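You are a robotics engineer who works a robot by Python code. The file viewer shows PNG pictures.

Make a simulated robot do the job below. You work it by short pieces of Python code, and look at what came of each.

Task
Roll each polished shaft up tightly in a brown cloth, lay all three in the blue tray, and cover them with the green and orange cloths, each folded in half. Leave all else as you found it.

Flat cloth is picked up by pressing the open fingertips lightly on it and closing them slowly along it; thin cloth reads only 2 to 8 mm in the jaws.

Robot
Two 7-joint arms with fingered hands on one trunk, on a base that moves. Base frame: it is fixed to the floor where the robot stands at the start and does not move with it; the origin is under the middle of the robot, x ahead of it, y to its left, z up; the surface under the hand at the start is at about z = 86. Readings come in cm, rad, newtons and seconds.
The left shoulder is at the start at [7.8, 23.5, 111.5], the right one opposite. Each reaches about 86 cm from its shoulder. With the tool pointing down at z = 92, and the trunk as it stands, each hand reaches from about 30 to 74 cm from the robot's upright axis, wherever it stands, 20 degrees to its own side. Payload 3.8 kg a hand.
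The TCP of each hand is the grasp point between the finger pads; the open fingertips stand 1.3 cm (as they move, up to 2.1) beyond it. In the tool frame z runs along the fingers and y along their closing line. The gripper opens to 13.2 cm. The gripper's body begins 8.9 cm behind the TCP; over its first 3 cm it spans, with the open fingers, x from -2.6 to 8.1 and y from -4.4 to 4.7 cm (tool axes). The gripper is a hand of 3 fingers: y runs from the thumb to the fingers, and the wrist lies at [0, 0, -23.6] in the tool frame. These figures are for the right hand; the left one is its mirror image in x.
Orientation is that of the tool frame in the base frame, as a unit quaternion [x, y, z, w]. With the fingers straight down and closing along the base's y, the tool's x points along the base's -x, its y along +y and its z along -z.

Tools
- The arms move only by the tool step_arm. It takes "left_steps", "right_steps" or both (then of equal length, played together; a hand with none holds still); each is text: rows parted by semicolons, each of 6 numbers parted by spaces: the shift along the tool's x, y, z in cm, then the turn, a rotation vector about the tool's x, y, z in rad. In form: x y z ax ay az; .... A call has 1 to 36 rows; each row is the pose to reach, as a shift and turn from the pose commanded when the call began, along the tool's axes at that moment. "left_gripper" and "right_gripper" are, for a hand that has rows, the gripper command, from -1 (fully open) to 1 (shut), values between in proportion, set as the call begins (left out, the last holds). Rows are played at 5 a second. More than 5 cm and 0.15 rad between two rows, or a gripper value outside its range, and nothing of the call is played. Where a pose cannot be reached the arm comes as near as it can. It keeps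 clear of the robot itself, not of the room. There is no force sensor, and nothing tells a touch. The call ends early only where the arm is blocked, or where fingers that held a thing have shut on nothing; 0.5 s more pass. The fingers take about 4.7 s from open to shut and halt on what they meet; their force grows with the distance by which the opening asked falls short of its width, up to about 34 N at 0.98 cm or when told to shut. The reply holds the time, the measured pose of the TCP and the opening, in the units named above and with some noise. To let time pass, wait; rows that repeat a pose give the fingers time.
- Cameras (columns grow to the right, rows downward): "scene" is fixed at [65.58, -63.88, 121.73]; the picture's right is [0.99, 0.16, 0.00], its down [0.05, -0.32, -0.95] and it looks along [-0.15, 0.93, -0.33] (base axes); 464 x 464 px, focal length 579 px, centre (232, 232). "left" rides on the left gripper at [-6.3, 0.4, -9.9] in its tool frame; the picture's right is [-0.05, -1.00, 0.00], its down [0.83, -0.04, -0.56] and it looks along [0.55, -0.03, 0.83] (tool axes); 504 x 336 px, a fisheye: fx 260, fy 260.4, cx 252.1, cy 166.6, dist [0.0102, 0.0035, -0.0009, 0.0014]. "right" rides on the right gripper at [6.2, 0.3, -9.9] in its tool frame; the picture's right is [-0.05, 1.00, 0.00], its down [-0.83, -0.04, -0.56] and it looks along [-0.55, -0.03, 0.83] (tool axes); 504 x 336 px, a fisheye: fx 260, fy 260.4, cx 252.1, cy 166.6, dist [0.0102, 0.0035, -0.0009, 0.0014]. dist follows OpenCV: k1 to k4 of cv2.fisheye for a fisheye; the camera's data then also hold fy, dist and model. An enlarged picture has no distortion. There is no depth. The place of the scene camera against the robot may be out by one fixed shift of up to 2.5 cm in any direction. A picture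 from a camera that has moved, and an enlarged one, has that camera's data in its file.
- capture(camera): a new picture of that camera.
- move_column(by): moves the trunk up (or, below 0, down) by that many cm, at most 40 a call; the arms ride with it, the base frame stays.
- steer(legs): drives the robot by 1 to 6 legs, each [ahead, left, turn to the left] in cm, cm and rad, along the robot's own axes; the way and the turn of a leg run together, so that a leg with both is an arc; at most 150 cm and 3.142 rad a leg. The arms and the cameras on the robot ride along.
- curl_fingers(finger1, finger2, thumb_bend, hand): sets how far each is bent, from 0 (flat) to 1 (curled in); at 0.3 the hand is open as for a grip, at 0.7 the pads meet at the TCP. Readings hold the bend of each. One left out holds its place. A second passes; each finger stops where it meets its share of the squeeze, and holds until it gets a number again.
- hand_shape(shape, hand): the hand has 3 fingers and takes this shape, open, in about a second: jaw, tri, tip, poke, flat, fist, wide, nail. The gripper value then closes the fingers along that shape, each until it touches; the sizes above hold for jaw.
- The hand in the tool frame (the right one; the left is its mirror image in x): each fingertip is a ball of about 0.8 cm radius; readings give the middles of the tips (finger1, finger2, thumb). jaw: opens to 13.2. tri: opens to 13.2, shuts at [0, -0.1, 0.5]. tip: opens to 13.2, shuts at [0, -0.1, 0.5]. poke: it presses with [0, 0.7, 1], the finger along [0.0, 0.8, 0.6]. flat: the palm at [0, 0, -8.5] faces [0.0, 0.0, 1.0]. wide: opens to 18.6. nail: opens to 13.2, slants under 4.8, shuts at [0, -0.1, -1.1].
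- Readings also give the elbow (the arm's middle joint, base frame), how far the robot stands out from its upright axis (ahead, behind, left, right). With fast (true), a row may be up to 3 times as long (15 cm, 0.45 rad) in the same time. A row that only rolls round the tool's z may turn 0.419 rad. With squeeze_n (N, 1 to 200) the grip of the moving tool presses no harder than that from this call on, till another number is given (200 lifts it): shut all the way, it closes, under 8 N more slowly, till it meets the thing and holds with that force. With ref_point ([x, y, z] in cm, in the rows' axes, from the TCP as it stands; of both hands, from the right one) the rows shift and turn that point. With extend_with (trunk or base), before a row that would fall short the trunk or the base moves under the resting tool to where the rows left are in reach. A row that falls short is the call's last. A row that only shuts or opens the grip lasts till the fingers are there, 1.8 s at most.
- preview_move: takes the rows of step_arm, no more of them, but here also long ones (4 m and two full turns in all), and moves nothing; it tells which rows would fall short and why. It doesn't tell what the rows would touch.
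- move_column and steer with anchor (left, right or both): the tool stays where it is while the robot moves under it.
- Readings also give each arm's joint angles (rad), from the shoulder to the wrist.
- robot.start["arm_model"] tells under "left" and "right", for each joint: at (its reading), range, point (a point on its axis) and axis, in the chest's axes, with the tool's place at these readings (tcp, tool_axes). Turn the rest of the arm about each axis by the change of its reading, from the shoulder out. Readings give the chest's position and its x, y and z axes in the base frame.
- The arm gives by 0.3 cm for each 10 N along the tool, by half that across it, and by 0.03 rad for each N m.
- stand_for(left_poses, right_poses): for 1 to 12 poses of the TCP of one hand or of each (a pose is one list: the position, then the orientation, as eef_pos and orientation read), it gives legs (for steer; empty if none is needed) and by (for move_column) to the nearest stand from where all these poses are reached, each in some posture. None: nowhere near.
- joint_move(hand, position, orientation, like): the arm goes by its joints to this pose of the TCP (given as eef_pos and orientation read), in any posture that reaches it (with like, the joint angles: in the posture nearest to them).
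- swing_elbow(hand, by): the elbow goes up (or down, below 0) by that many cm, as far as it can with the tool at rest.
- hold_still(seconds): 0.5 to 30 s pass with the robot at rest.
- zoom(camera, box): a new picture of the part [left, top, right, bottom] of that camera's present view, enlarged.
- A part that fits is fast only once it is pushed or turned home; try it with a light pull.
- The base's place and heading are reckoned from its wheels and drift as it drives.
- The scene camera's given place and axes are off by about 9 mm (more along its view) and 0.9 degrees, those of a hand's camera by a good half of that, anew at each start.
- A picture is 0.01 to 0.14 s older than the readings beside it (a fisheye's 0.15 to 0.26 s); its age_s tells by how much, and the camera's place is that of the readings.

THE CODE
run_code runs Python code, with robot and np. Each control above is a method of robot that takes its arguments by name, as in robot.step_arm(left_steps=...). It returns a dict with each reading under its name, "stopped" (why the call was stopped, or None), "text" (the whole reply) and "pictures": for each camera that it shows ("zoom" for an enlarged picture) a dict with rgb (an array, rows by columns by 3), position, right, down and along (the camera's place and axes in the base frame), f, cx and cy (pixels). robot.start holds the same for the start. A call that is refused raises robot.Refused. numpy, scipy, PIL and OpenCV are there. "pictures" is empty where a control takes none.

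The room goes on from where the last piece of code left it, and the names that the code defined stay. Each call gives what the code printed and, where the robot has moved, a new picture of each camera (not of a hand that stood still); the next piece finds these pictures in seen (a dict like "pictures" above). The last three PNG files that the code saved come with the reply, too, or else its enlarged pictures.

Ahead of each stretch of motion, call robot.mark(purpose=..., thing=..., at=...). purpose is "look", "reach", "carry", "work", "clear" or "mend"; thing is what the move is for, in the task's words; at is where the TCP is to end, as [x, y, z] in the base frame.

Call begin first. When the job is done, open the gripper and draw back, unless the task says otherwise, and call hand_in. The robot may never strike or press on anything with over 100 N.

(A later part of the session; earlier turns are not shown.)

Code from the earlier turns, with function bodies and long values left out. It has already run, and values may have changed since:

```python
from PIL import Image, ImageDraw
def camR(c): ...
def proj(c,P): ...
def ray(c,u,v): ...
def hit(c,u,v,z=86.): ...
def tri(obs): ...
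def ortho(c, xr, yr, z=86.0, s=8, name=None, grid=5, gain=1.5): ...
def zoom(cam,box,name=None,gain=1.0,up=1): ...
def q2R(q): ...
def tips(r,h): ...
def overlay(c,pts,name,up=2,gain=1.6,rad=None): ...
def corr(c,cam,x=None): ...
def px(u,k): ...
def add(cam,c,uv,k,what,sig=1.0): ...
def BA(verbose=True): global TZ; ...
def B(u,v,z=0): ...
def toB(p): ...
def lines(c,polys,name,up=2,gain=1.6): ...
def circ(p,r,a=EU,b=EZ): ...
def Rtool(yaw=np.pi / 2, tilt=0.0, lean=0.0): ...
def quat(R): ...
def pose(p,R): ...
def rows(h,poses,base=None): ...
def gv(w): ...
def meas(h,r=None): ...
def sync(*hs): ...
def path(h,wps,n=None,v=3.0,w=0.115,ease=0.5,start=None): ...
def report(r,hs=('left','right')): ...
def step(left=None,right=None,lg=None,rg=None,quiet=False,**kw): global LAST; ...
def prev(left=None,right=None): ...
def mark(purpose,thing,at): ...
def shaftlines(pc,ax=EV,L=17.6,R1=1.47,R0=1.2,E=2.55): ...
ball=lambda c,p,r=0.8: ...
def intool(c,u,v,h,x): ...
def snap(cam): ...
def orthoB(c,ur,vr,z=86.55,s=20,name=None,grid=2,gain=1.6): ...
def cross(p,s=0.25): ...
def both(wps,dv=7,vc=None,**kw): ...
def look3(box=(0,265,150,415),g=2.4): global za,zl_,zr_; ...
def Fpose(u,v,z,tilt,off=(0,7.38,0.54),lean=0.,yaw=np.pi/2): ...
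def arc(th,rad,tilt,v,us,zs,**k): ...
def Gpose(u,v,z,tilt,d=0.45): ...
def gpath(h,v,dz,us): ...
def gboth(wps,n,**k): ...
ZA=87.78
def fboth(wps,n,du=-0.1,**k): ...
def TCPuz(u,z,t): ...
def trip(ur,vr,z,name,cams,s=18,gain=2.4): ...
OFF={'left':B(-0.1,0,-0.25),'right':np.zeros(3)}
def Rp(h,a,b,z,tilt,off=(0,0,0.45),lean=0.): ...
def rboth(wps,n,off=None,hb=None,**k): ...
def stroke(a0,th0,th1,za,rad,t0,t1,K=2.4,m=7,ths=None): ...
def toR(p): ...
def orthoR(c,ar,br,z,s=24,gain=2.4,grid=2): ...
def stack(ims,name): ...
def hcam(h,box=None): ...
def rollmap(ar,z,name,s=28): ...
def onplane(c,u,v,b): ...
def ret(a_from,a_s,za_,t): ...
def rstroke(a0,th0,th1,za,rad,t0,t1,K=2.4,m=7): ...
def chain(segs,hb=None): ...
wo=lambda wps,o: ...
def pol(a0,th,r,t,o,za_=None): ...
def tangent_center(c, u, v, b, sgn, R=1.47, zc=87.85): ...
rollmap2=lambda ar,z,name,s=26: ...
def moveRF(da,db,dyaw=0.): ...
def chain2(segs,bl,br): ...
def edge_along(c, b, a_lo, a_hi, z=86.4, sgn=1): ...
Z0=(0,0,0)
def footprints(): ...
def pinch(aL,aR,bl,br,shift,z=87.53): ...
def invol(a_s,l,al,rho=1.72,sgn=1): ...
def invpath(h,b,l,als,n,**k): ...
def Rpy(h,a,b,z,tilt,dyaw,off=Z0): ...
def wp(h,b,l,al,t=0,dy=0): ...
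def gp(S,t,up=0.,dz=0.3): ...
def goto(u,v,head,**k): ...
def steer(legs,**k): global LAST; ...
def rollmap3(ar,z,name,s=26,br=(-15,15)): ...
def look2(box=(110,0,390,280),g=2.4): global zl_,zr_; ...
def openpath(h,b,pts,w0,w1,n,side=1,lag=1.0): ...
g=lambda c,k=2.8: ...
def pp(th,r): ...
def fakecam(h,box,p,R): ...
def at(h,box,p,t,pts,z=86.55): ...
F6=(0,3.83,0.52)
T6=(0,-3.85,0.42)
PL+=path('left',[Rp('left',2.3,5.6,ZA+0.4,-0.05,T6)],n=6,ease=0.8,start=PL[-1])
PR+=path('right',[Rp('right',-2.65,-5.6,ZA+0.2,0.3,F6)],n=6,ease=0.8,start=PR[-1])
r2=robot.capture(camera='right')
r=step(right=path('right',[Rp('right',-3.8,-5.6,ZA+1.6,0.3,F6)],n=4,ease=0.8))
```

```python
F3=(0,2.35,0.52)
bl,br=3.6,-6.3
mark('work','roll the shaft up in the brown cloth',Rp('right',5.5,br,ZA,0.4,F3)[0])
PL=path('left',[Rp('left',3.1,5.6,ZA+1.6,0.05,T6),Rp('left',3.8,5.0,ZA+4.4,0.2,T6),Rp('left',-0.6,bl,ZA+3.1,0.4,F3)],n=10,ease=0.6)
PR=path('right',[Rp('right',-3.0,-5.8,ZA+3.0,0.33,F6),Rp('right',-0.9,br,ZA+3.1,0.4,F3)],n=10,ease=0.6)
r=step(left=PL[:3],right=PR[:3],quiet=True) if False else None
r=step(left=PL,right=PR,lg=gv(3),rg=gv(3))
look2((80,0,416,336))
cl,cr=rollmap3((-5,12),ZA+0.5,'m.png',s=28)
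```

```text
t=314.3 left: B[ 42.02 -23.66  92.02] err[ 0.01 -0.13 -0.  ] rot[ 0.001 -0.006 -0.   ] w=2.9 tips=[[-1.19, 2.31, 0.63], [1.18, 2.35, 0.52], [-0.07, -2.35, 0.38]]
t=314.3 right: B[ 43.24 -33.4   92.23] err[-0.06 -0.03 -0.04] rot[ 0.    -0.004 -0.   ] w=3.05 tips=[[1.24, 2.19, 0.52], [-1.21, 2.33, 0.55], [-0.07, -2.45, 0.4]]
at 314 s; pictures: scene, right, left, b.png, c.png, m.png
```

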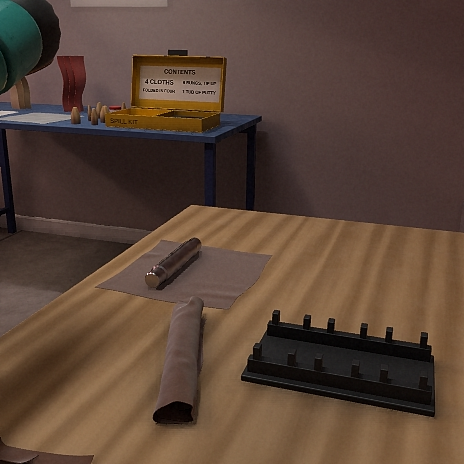

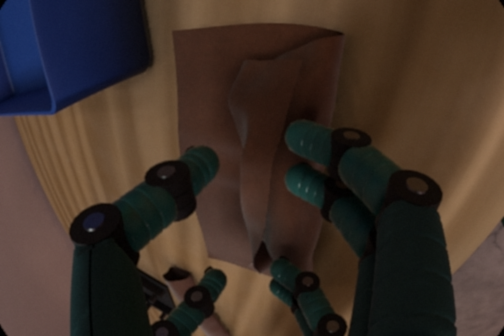

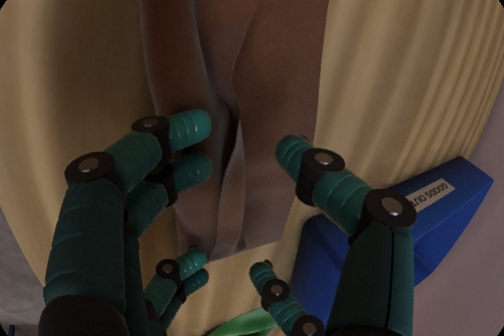

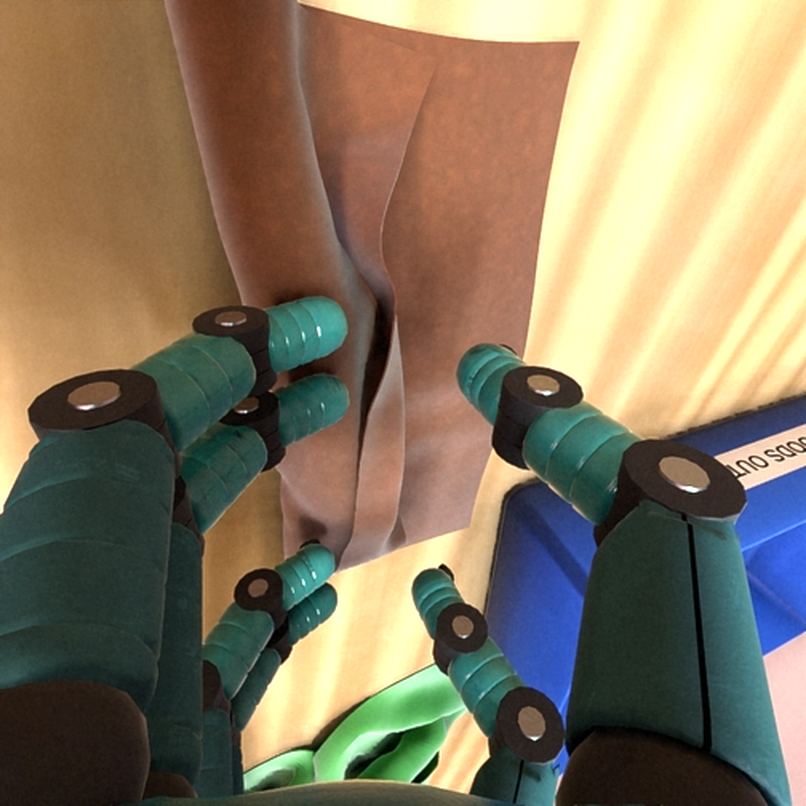

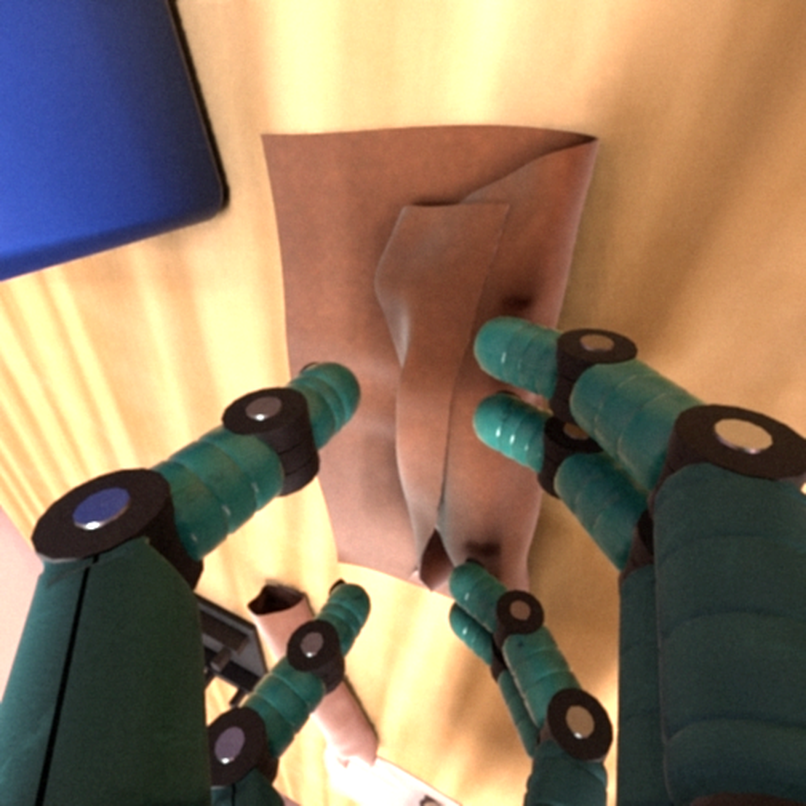

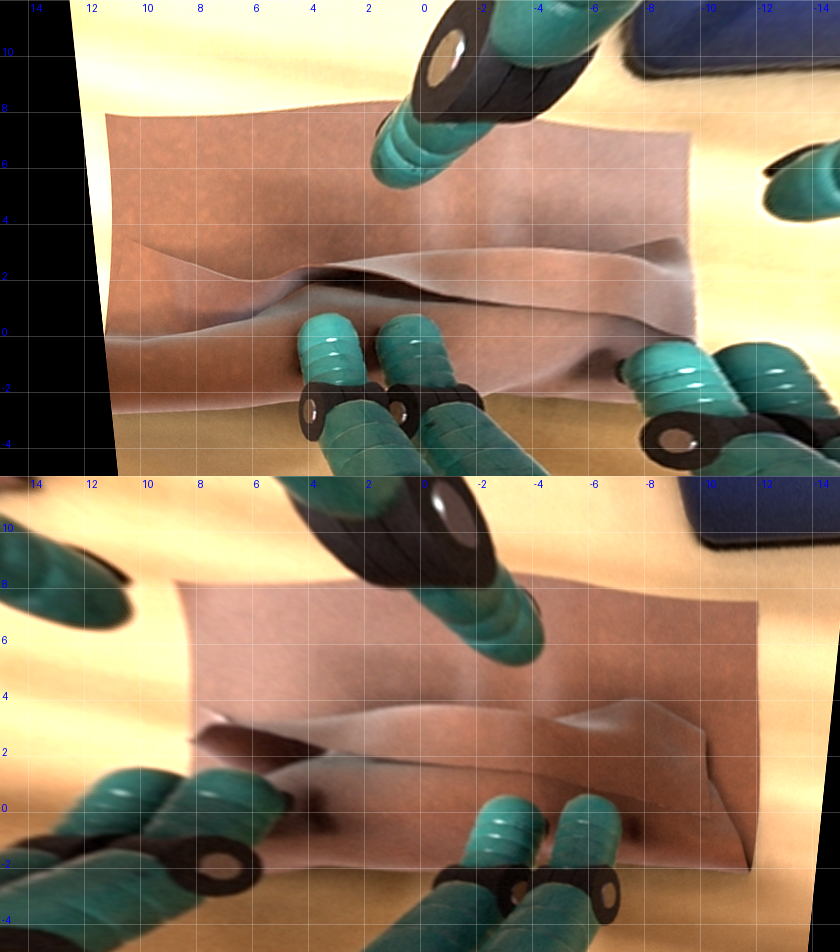

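```python
WR=[(-0.6,ZA+2.55,0.42),(0.65,ZA+2.3,0.45),(1.6,ZA+1.65,0.45),(2.9,ZA+0.7,0.45),(4.4,ZA+0.25,0.45),(5.4,ZA+0.5,0.42)]
WL=[(0.0,ZA+2.8,0.42),(1.0,ZA+2.35,0.45),(1.9,ZA+1.65,0.45),(3.0,ZA+0.7,0.45),(4.4,ZA+0.25,0.45),(5.4,ZA+0.5,0.42)]
PL=path('left',[Rp('left',a,bl,z,t,F3) for a,z,t in WL],n=12,ease=0.5); PR=path('right',[Rp('right',a,br+0.2*i/5,z,t,F3) for i,(a,z,t) in enumerate(WR)],n=12,ease=0.5)
r=step(left=PL,right=PR)
look2((80,0,416,336))
cl,cr=rollmap3((-5,12),ZA,'m.png',s=28)
```

```text
t=317.2 left: B[ 47.91 -22.64  89.57] err[-0.    0.01  0.11] rot[ 0.001 -0.     0.001] w=3.02 tips=[[-1.24, 2.4, 0.57], [1.23, 2.75, 0.58], [-0.07, -2.35, 0.38]]
t=317.2 right: B[ 49.6  -31.97  90.88] err[0.13 0.27 1.17] rot[ 0.008 -0.    -0.003] w=3.1 tips=[[1.14, 2.45, 0.59], [-1.14, 2.46, 0.7], [-0.07, -2.45, 0.4]]
at 318 s; pictures: scene, right, left, b.png, c.png, m.png
```

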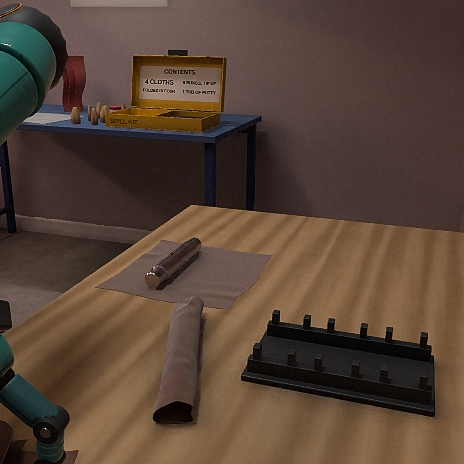

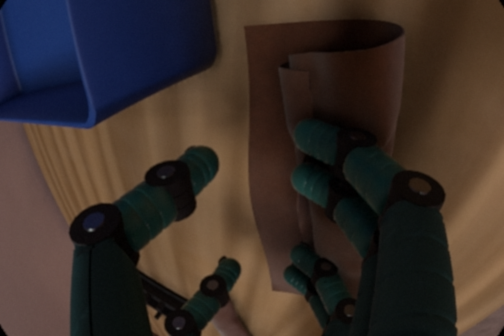

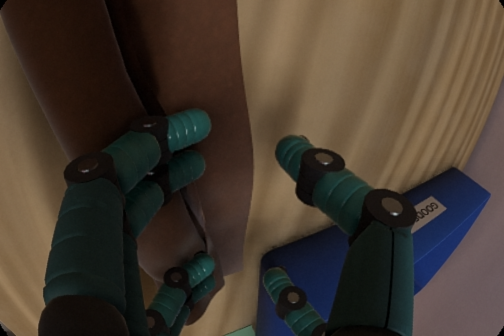

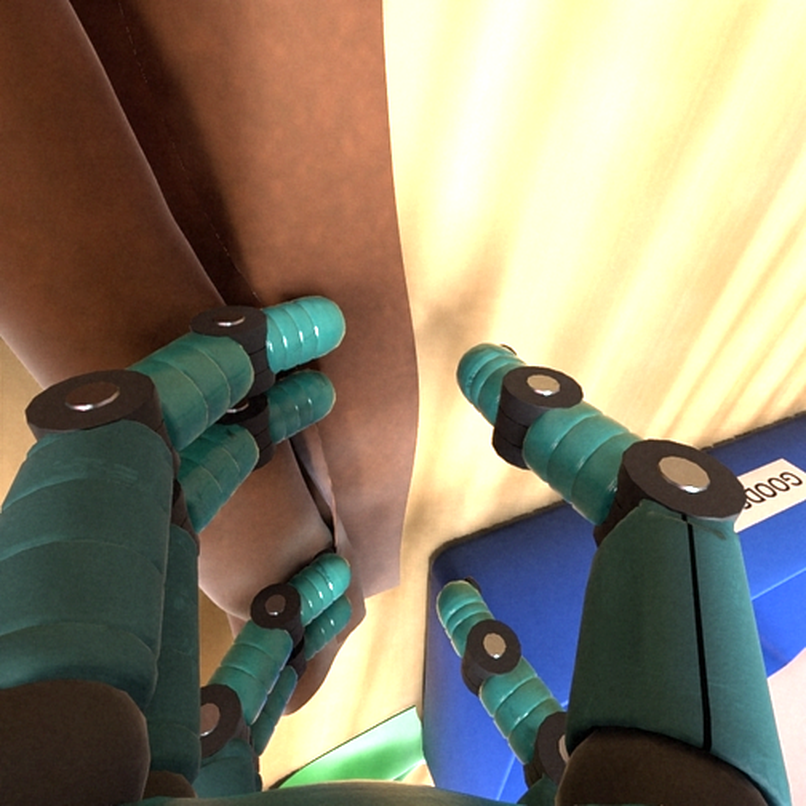

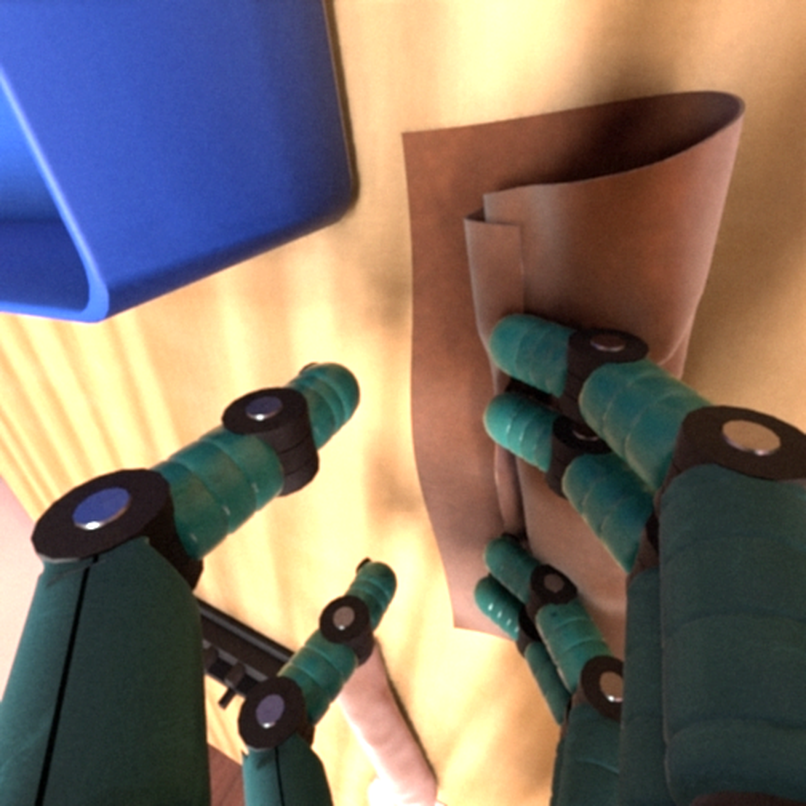

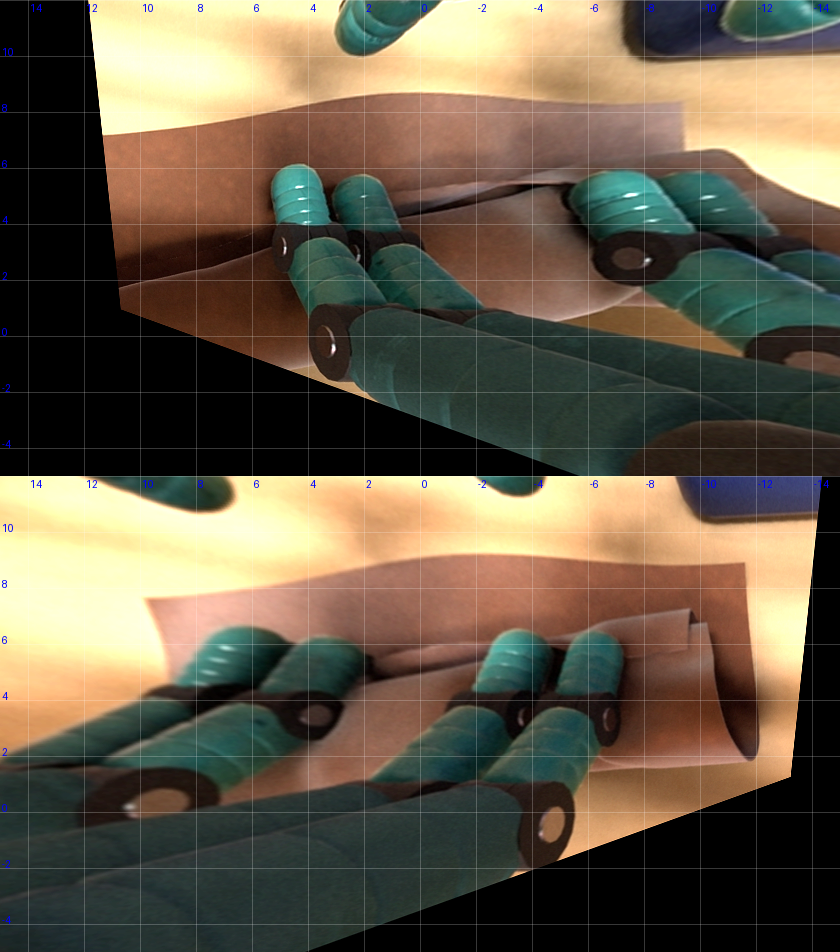

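```python
mark('mend','brown cloth',Rp('right',2,br,93.5,0.2,Z0)[0])
PL=path('left',[Rp('left',5.5,bl,ZA+3.0,0.42,F3),Rp('left',3.0,5.2,93.5,0.15,Z0)],n=7,ease=0.7); PR=path('right',[Rp('right',5.4,br+0.2,ZA+3.4,0.42,F3),Rp('right',3.5,-5.5,93.5,0.15,Z0)],n=7,ease=0.7)
r=step(left=PL,right=PR,lg=gv(7),rg=gv(7))
look2((80,0,416,336))
cl,cr=rollmap3((-5,12),ZA,'m.png',s=28)
```

```text
t=319.4 left: B[ 43.35 -21.83  93.26] err[-0.04 -0.12  0.01] rot[ 0.002 -0.001  0.003] w=7.03 tips=[[-1.21, 4.15, 0.61], [1.26, 4.3, 0.48], [-0.06, -4.46, 0.38]]
t=319.4 right: B[ 45.51 -32.26  93.56] err[-0.07 -0.05  0.06] rot[-0.002 -0.003 -0.   ] w=7.06 tips=[[1.15, 4.29, 0.5], [-1.27, 4.32, 0.49], [-0.01, -4.43, 0.43]]
at 319 s; pictures: scene, right, left, b.png, c.png, m.png
```

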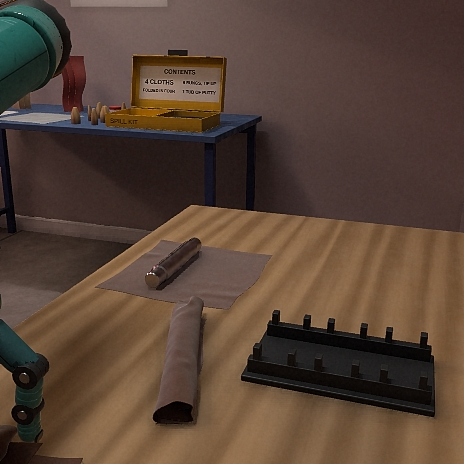

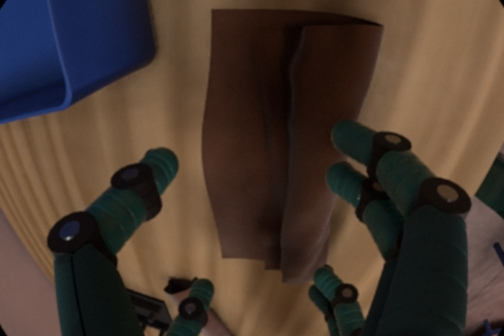

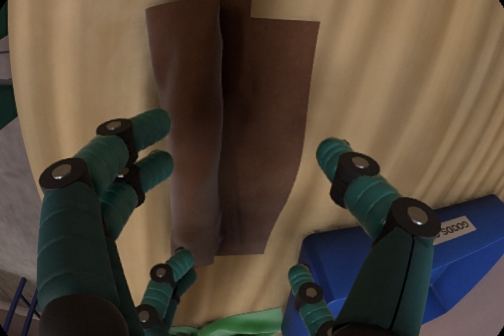

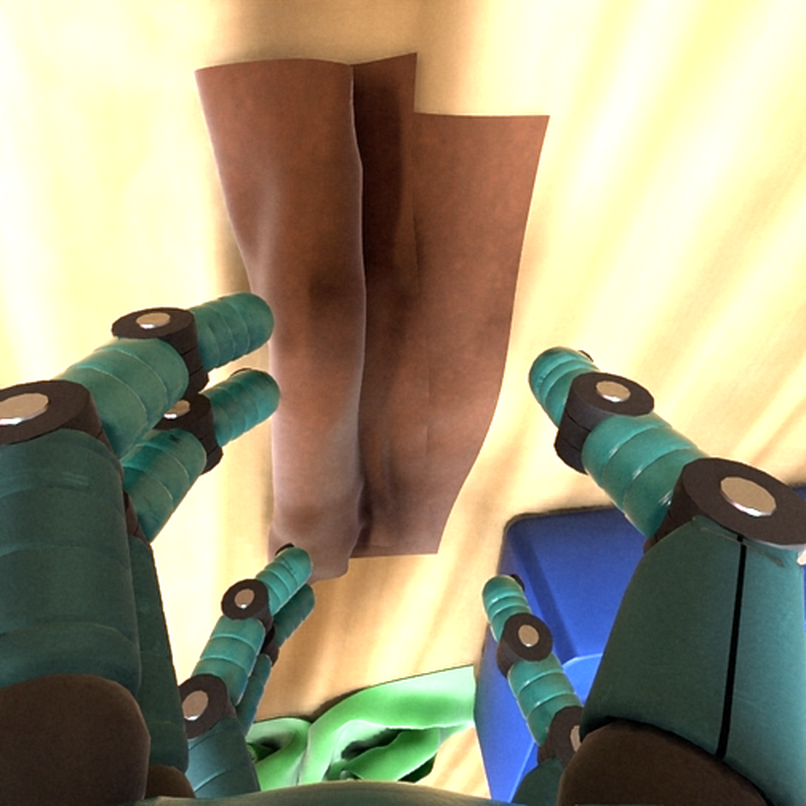

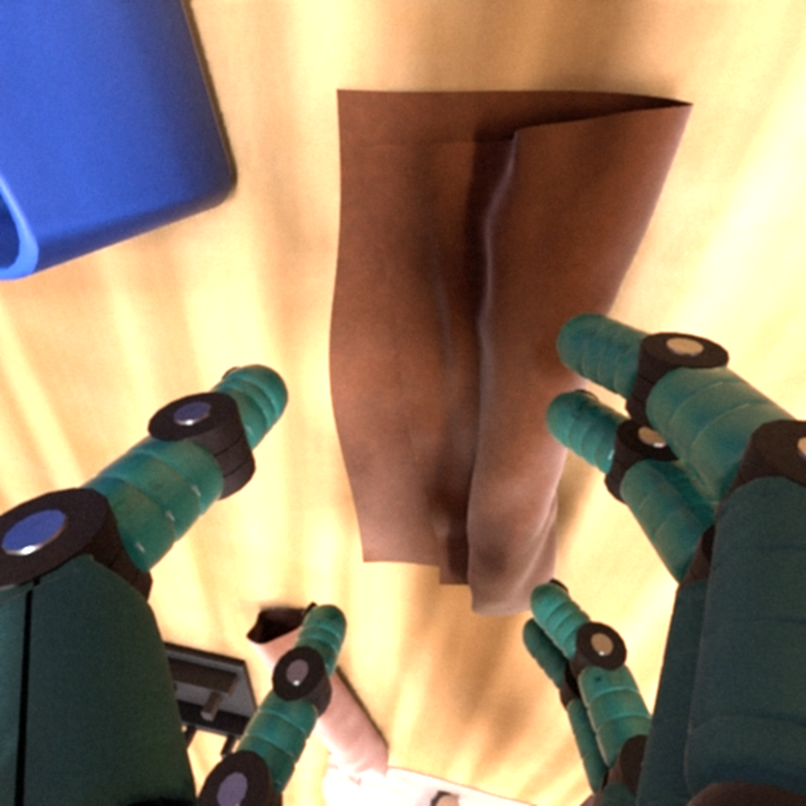

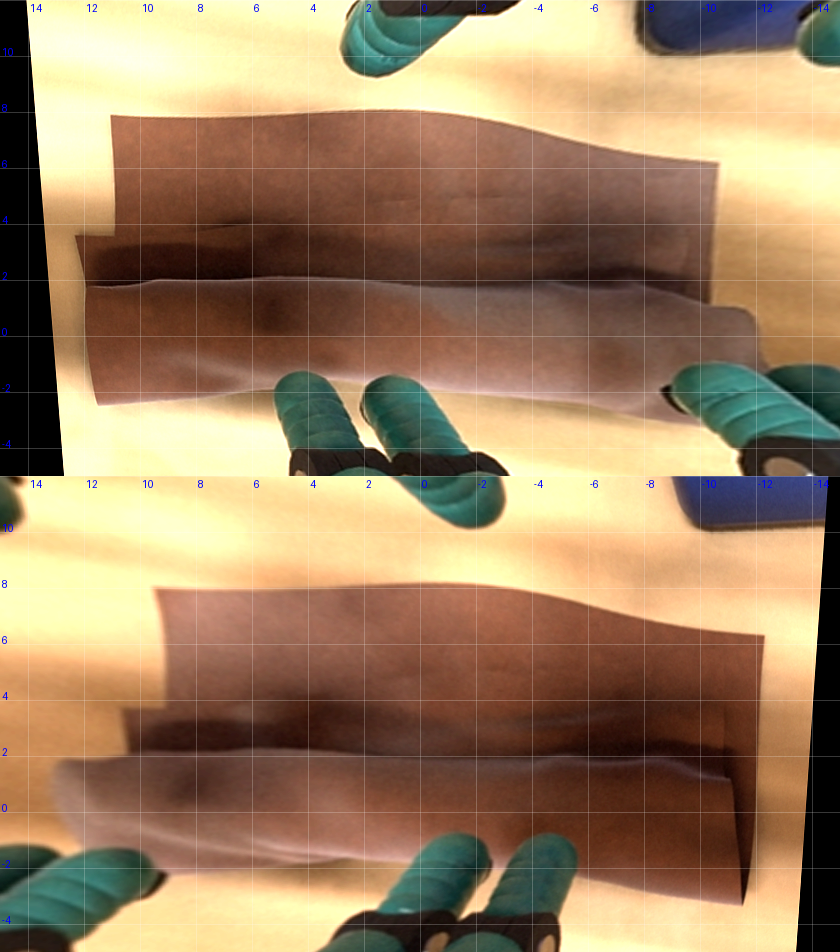

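```python
T7=(0,-4.43,0.43)
a_s=0.1
S=rstroke(a_s,76,-10,ZA+0.05,2.35,-0.1,-0.1)
print(np.round(S,2))
segs=[(wo([(a_s+3.3,ZA+2.6,-0.05),(a_s+3.1,ZA+0.9,-0.1),S[0]],T7),8,dict(ease=0.6)),(wo(S[1:],T7),12,dict(ease=0.5))]
P=chain2(segs,4.9,-5.1)
mark('work','roll the shaft up in the brown cloth',P['right'][-1][0])
r=step(left=P['left'],right=P['right'])
look2((80,0,416,336))
cl,cr=rollmap3((-8,10),ZA,'m.png',s=28)
```

```text
[[ 2.38 88.4  -0.1 ]
 [ 1.57 88.95 -0.1 ]
 [ 0.63 89.42 -0.1 ]
 [-0.42 89.8  -0.1 ]
 [-1.55 90.06 -0.1 ]
 [-2.72 90.17 -0.1 ]
 [-3.92 90.19 -0.1 ]]
t=323.9 left: B[ 32.27 -23.75  90.79] err[-0.01 -0.06 -0.02] rot[-0.002 -0.002  0.   ] w=7.03 tips=[[-1.21, 4.15, 0.61], [1.26, 4.3, 0.48], [-0.06, -4.46, 0.38]]
t=323.9 right: B[ 33.89 -33.64  91.16] err[ 0.02 -0.06  0.1 ] rot[-0.002 -0.014  0.001] w=7.06 tips=[[1.15, 4.29, 0.5], [-1.27, 4.32, 0.49], [-0.01, -4.43, 0.43]]
at 324 s; pictures: scene, right, left, b.png, c.png, m.png
```

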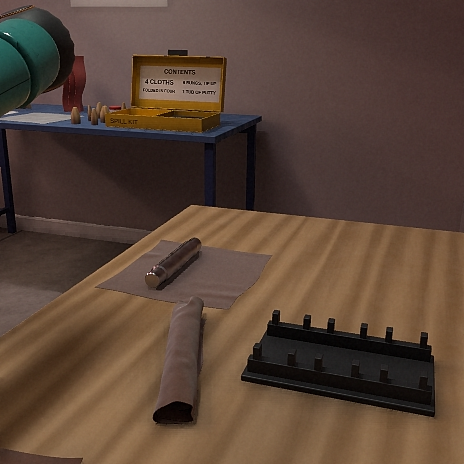

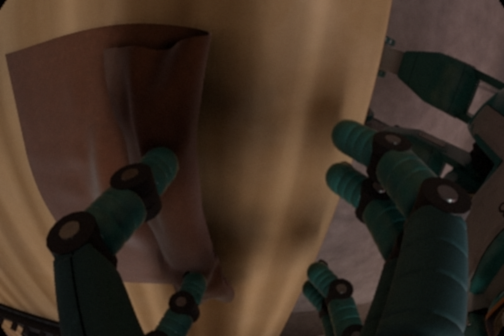

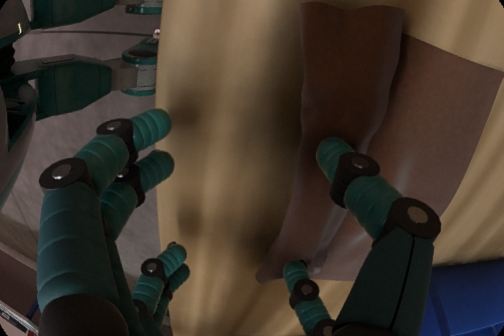

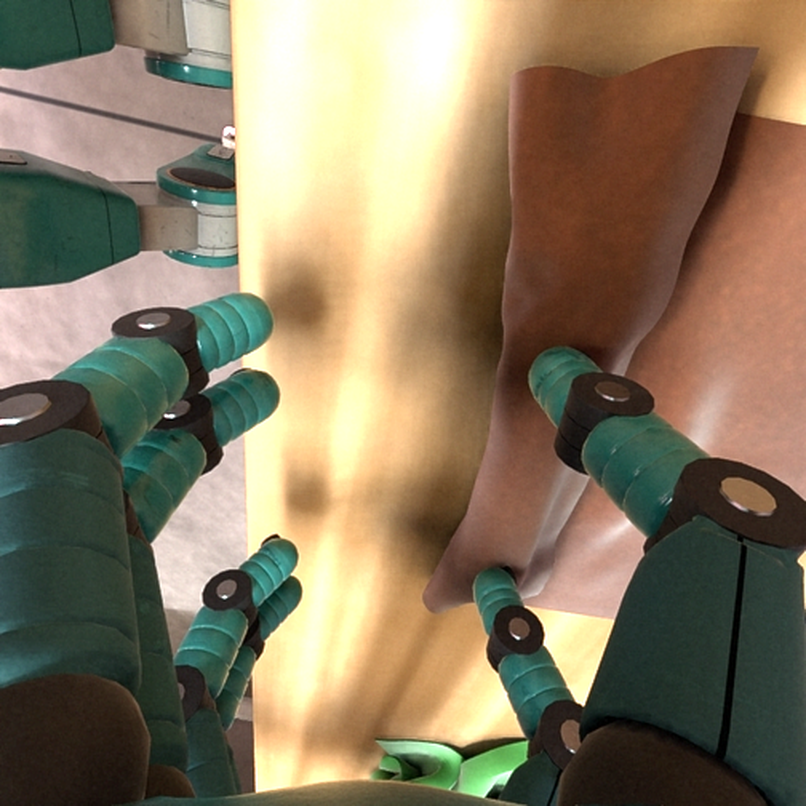

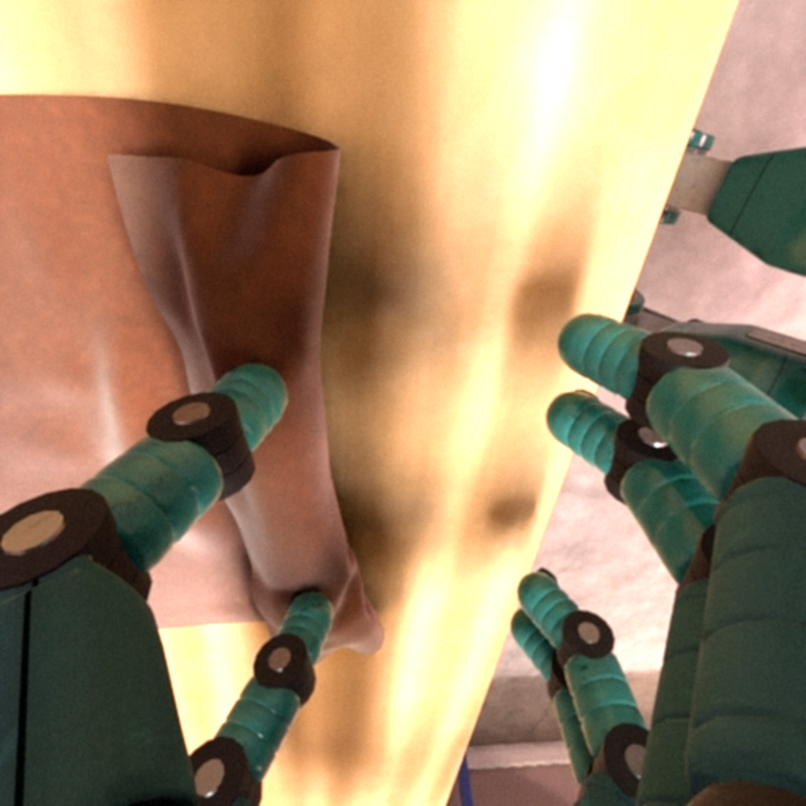

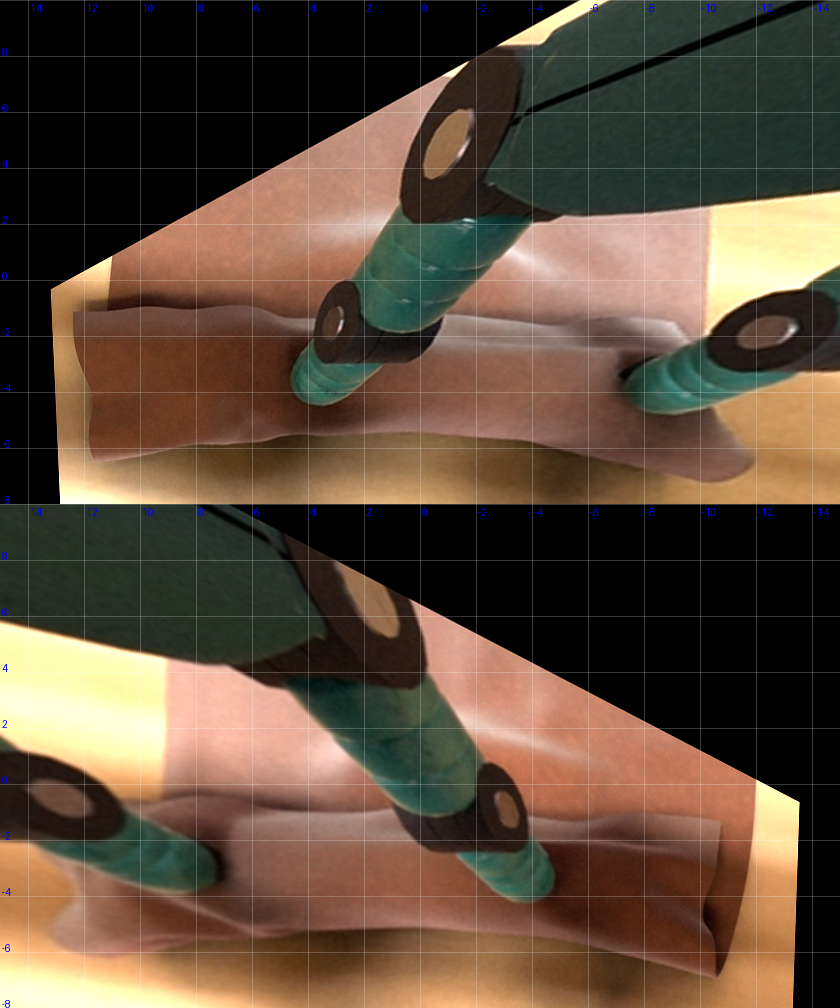

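```python
S=rstroke(-3.5,-10,-30,ZA+0.05,2.33,-0.1,-0.12,m=3)
print(np.round(S,2))
e=S[-1]
segs=[(wo(S[1:],T7),4,dict(ease=0.7)),(wo([(e[0]+0.15,e[1]+1.6,-0.1)],T7),3,dict(ease=0.5))]
P=chain2(segs,4.9,-5.1)
for h,b in(('left',7),('right',-7)):
    P[h]+=path(h,[Rp(h,-5.5,0.8*b,94.2,-0.03,Z0),Rp(h,4.2,b,93.0,0,Z0)],n=9,ease=0.6,start=P[h][-1])
mark('reach','far edge of the brown cloth',Rp('right',4.6,-7,87.6,0,Z0)[0])
r=step(left=P['left'],right=P['right'])
look2((80,0,416,336))
cl,cr=rollmap3((-9,11),86.55,'m.png',s=26)
```

```text
[[-3.91 90.17 -0.1 ]
 [-4.74 90.1  -0.11]
 [-5.56 89.95 -0.12]]
t=328.1 left: B[ 44.27 -19.86  92.85] err[-0.04 -0.11  0.1 ] rot[0.004 0.001 0.003] w=7.03 tips=[[-1.21, 4.15, 0.61], [1.26, 4.3, 0.48], [-0.06, -4.46, 0.38]]
t=328.1 right: B[ 46.46 -33.67  93.02] err[-0.04 -0.08  0.02] rot[-0.001 -0.004  0.003] w=6.97 tips=[[1.15, 4.29, 0.5], [-1.27, 4.32, 0.49], [-0.01, -4.43, 0.43]]
at 328 s; pictures: scene, right, left, b.png, c.png, m.png
```

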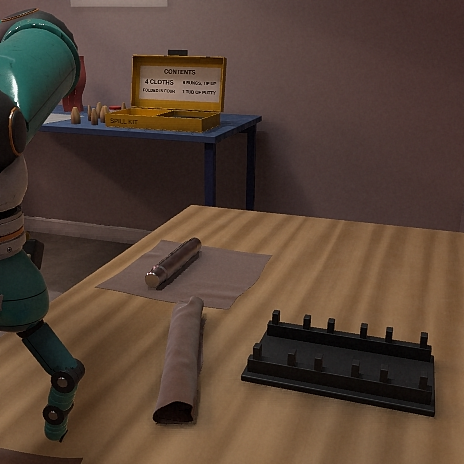

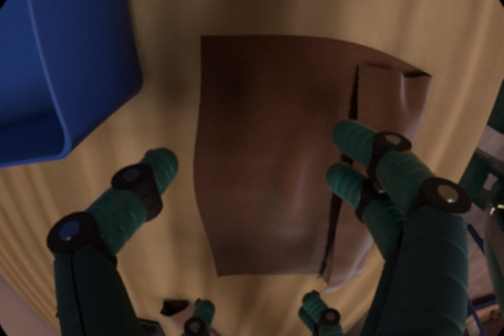

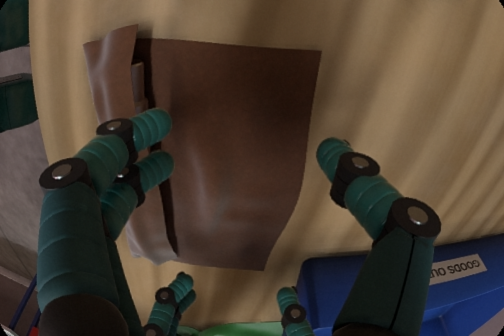

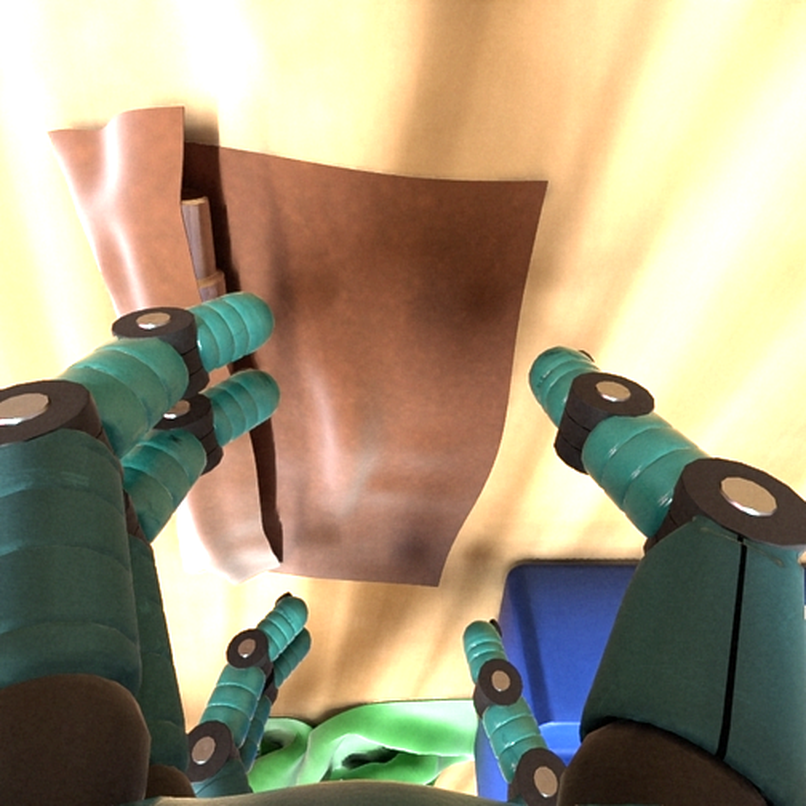

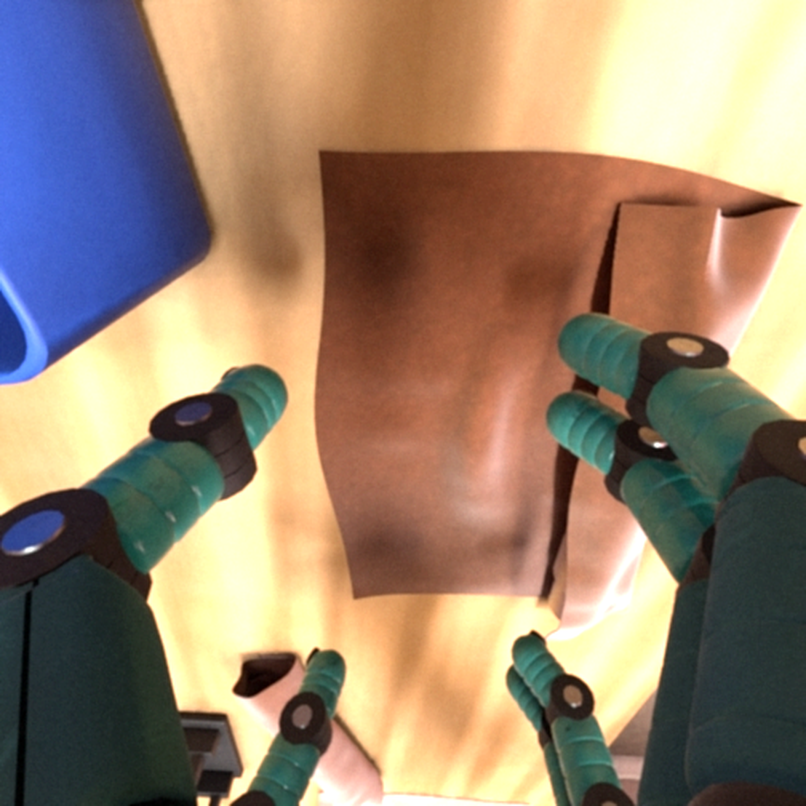

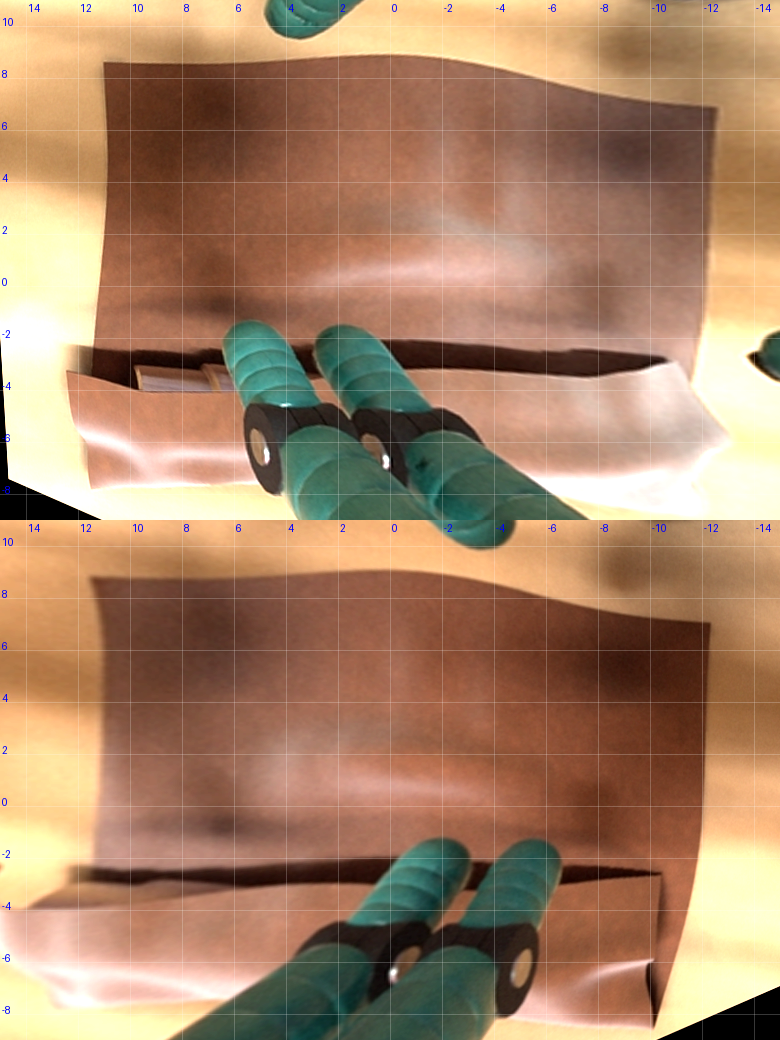

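```python
cl=hcam('left',(168,0,504,336)); cr=hcam('right',(0,0,336,336))
stack([orthoR(cl,(4,20),(-22,4),94.5,s=26),orthoR(cr,(4,20),(-22,4),94.5,s=26)],'n.png')
cl2=hcam('left',(0,0,336,336)); cr2=hcam('right',(168,0,504,336))
stack([orthoR(cl2,(-9,2),(-15,15),ZA,s=30),orthoR(cr2,(-9,2),(-15,15),ZA,s=30)],'m.png')
zl_=zoom('left',(70,10,190,130),'b.png',2.4,1.6)
```

```text
at 328 s; pictures: n.png, m.png, b.png
```

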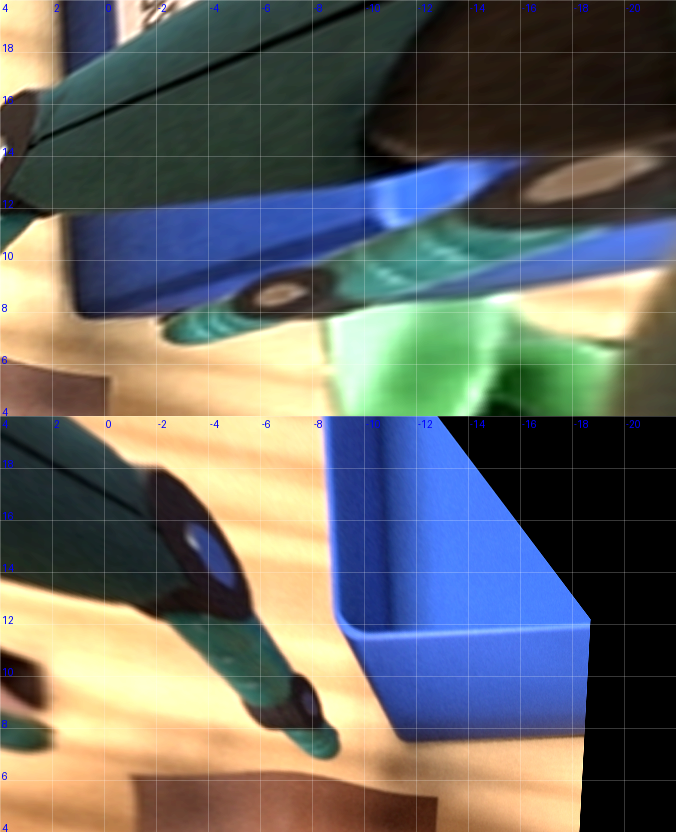

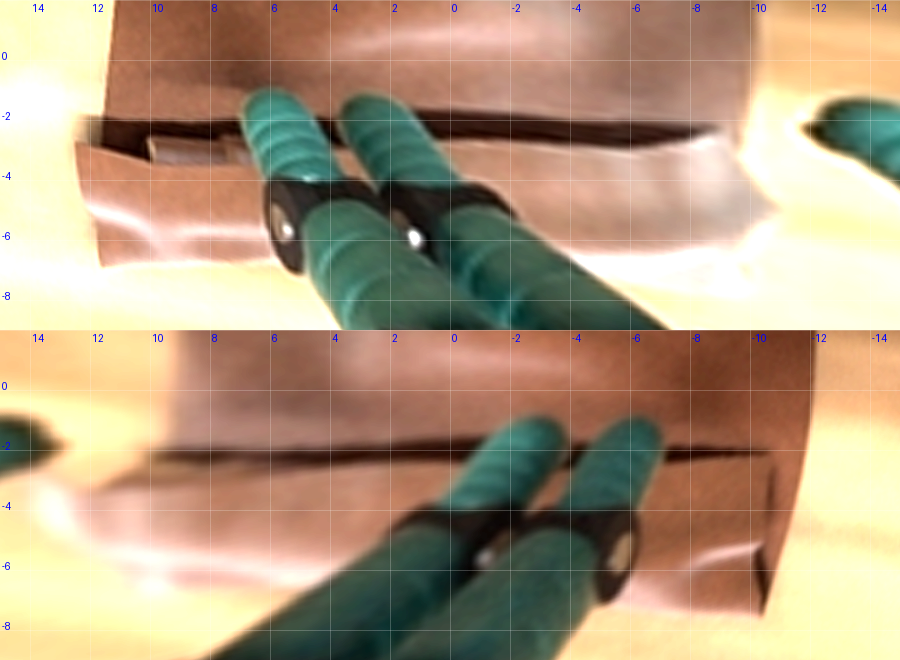

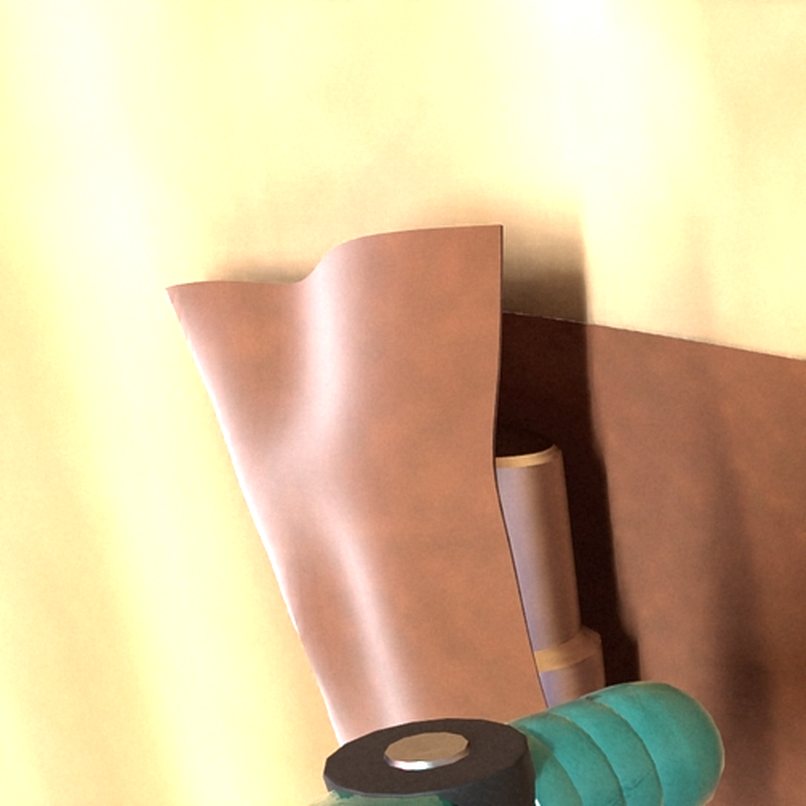

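```python
F7=(0,4.3,0.52)
AS=-3.75
segs=[(wo([(AS-3.2,ZA+4.0,0.3),(AS-4.5,ZA+1.6,0.35),(AS-4.3,ZA+0.3,0.35)],F7),9,dict(ease=0.6)),
      (wo([(AS-2.85,ZA+0.55,0.37),(AS-2.1,ZA+1.7,0.38)],F7),6,dict(ease=0.6)),
      (wo([(AS-2.2,ZA+3.2,0.36)],F7),3,dict(ease=0.4))]
P=chain2(segs,5.9,-4.1)
mark('work','draw the brown cloth tight round the shaft',P['right'][14][0])
r=step(left=P['left'],right=P['right'])
look2((80,0,416,336))
cl,cr=rollmap3((-9,5),ZA,'m.png',s=28)
```

```text
t=332.0 left: B[ 38.23 -21.81  92.81] err[-0.01 -0.03  0.08] rot[-0.001 -0.004  0.001] w=7.03 tips=[[-1.21, 4.15, 0.61], [1.26, 4.3, 0.48], [-0.06, -4.46, 0.38]]
t=332.0 right: B[ 39.77 -31.68  92.97] err[-0.06 -0.01 -0.01] rot[ 0.002 -0.007  0.002] w=6.98 tips=[[1.15, 4.29, 0.5], [-1.2, 4.31, 0.52], [-0.01, -4.43, 0.43]]
at 332 s; pictures: scene, right, left, b.png, c.png, m.png
```

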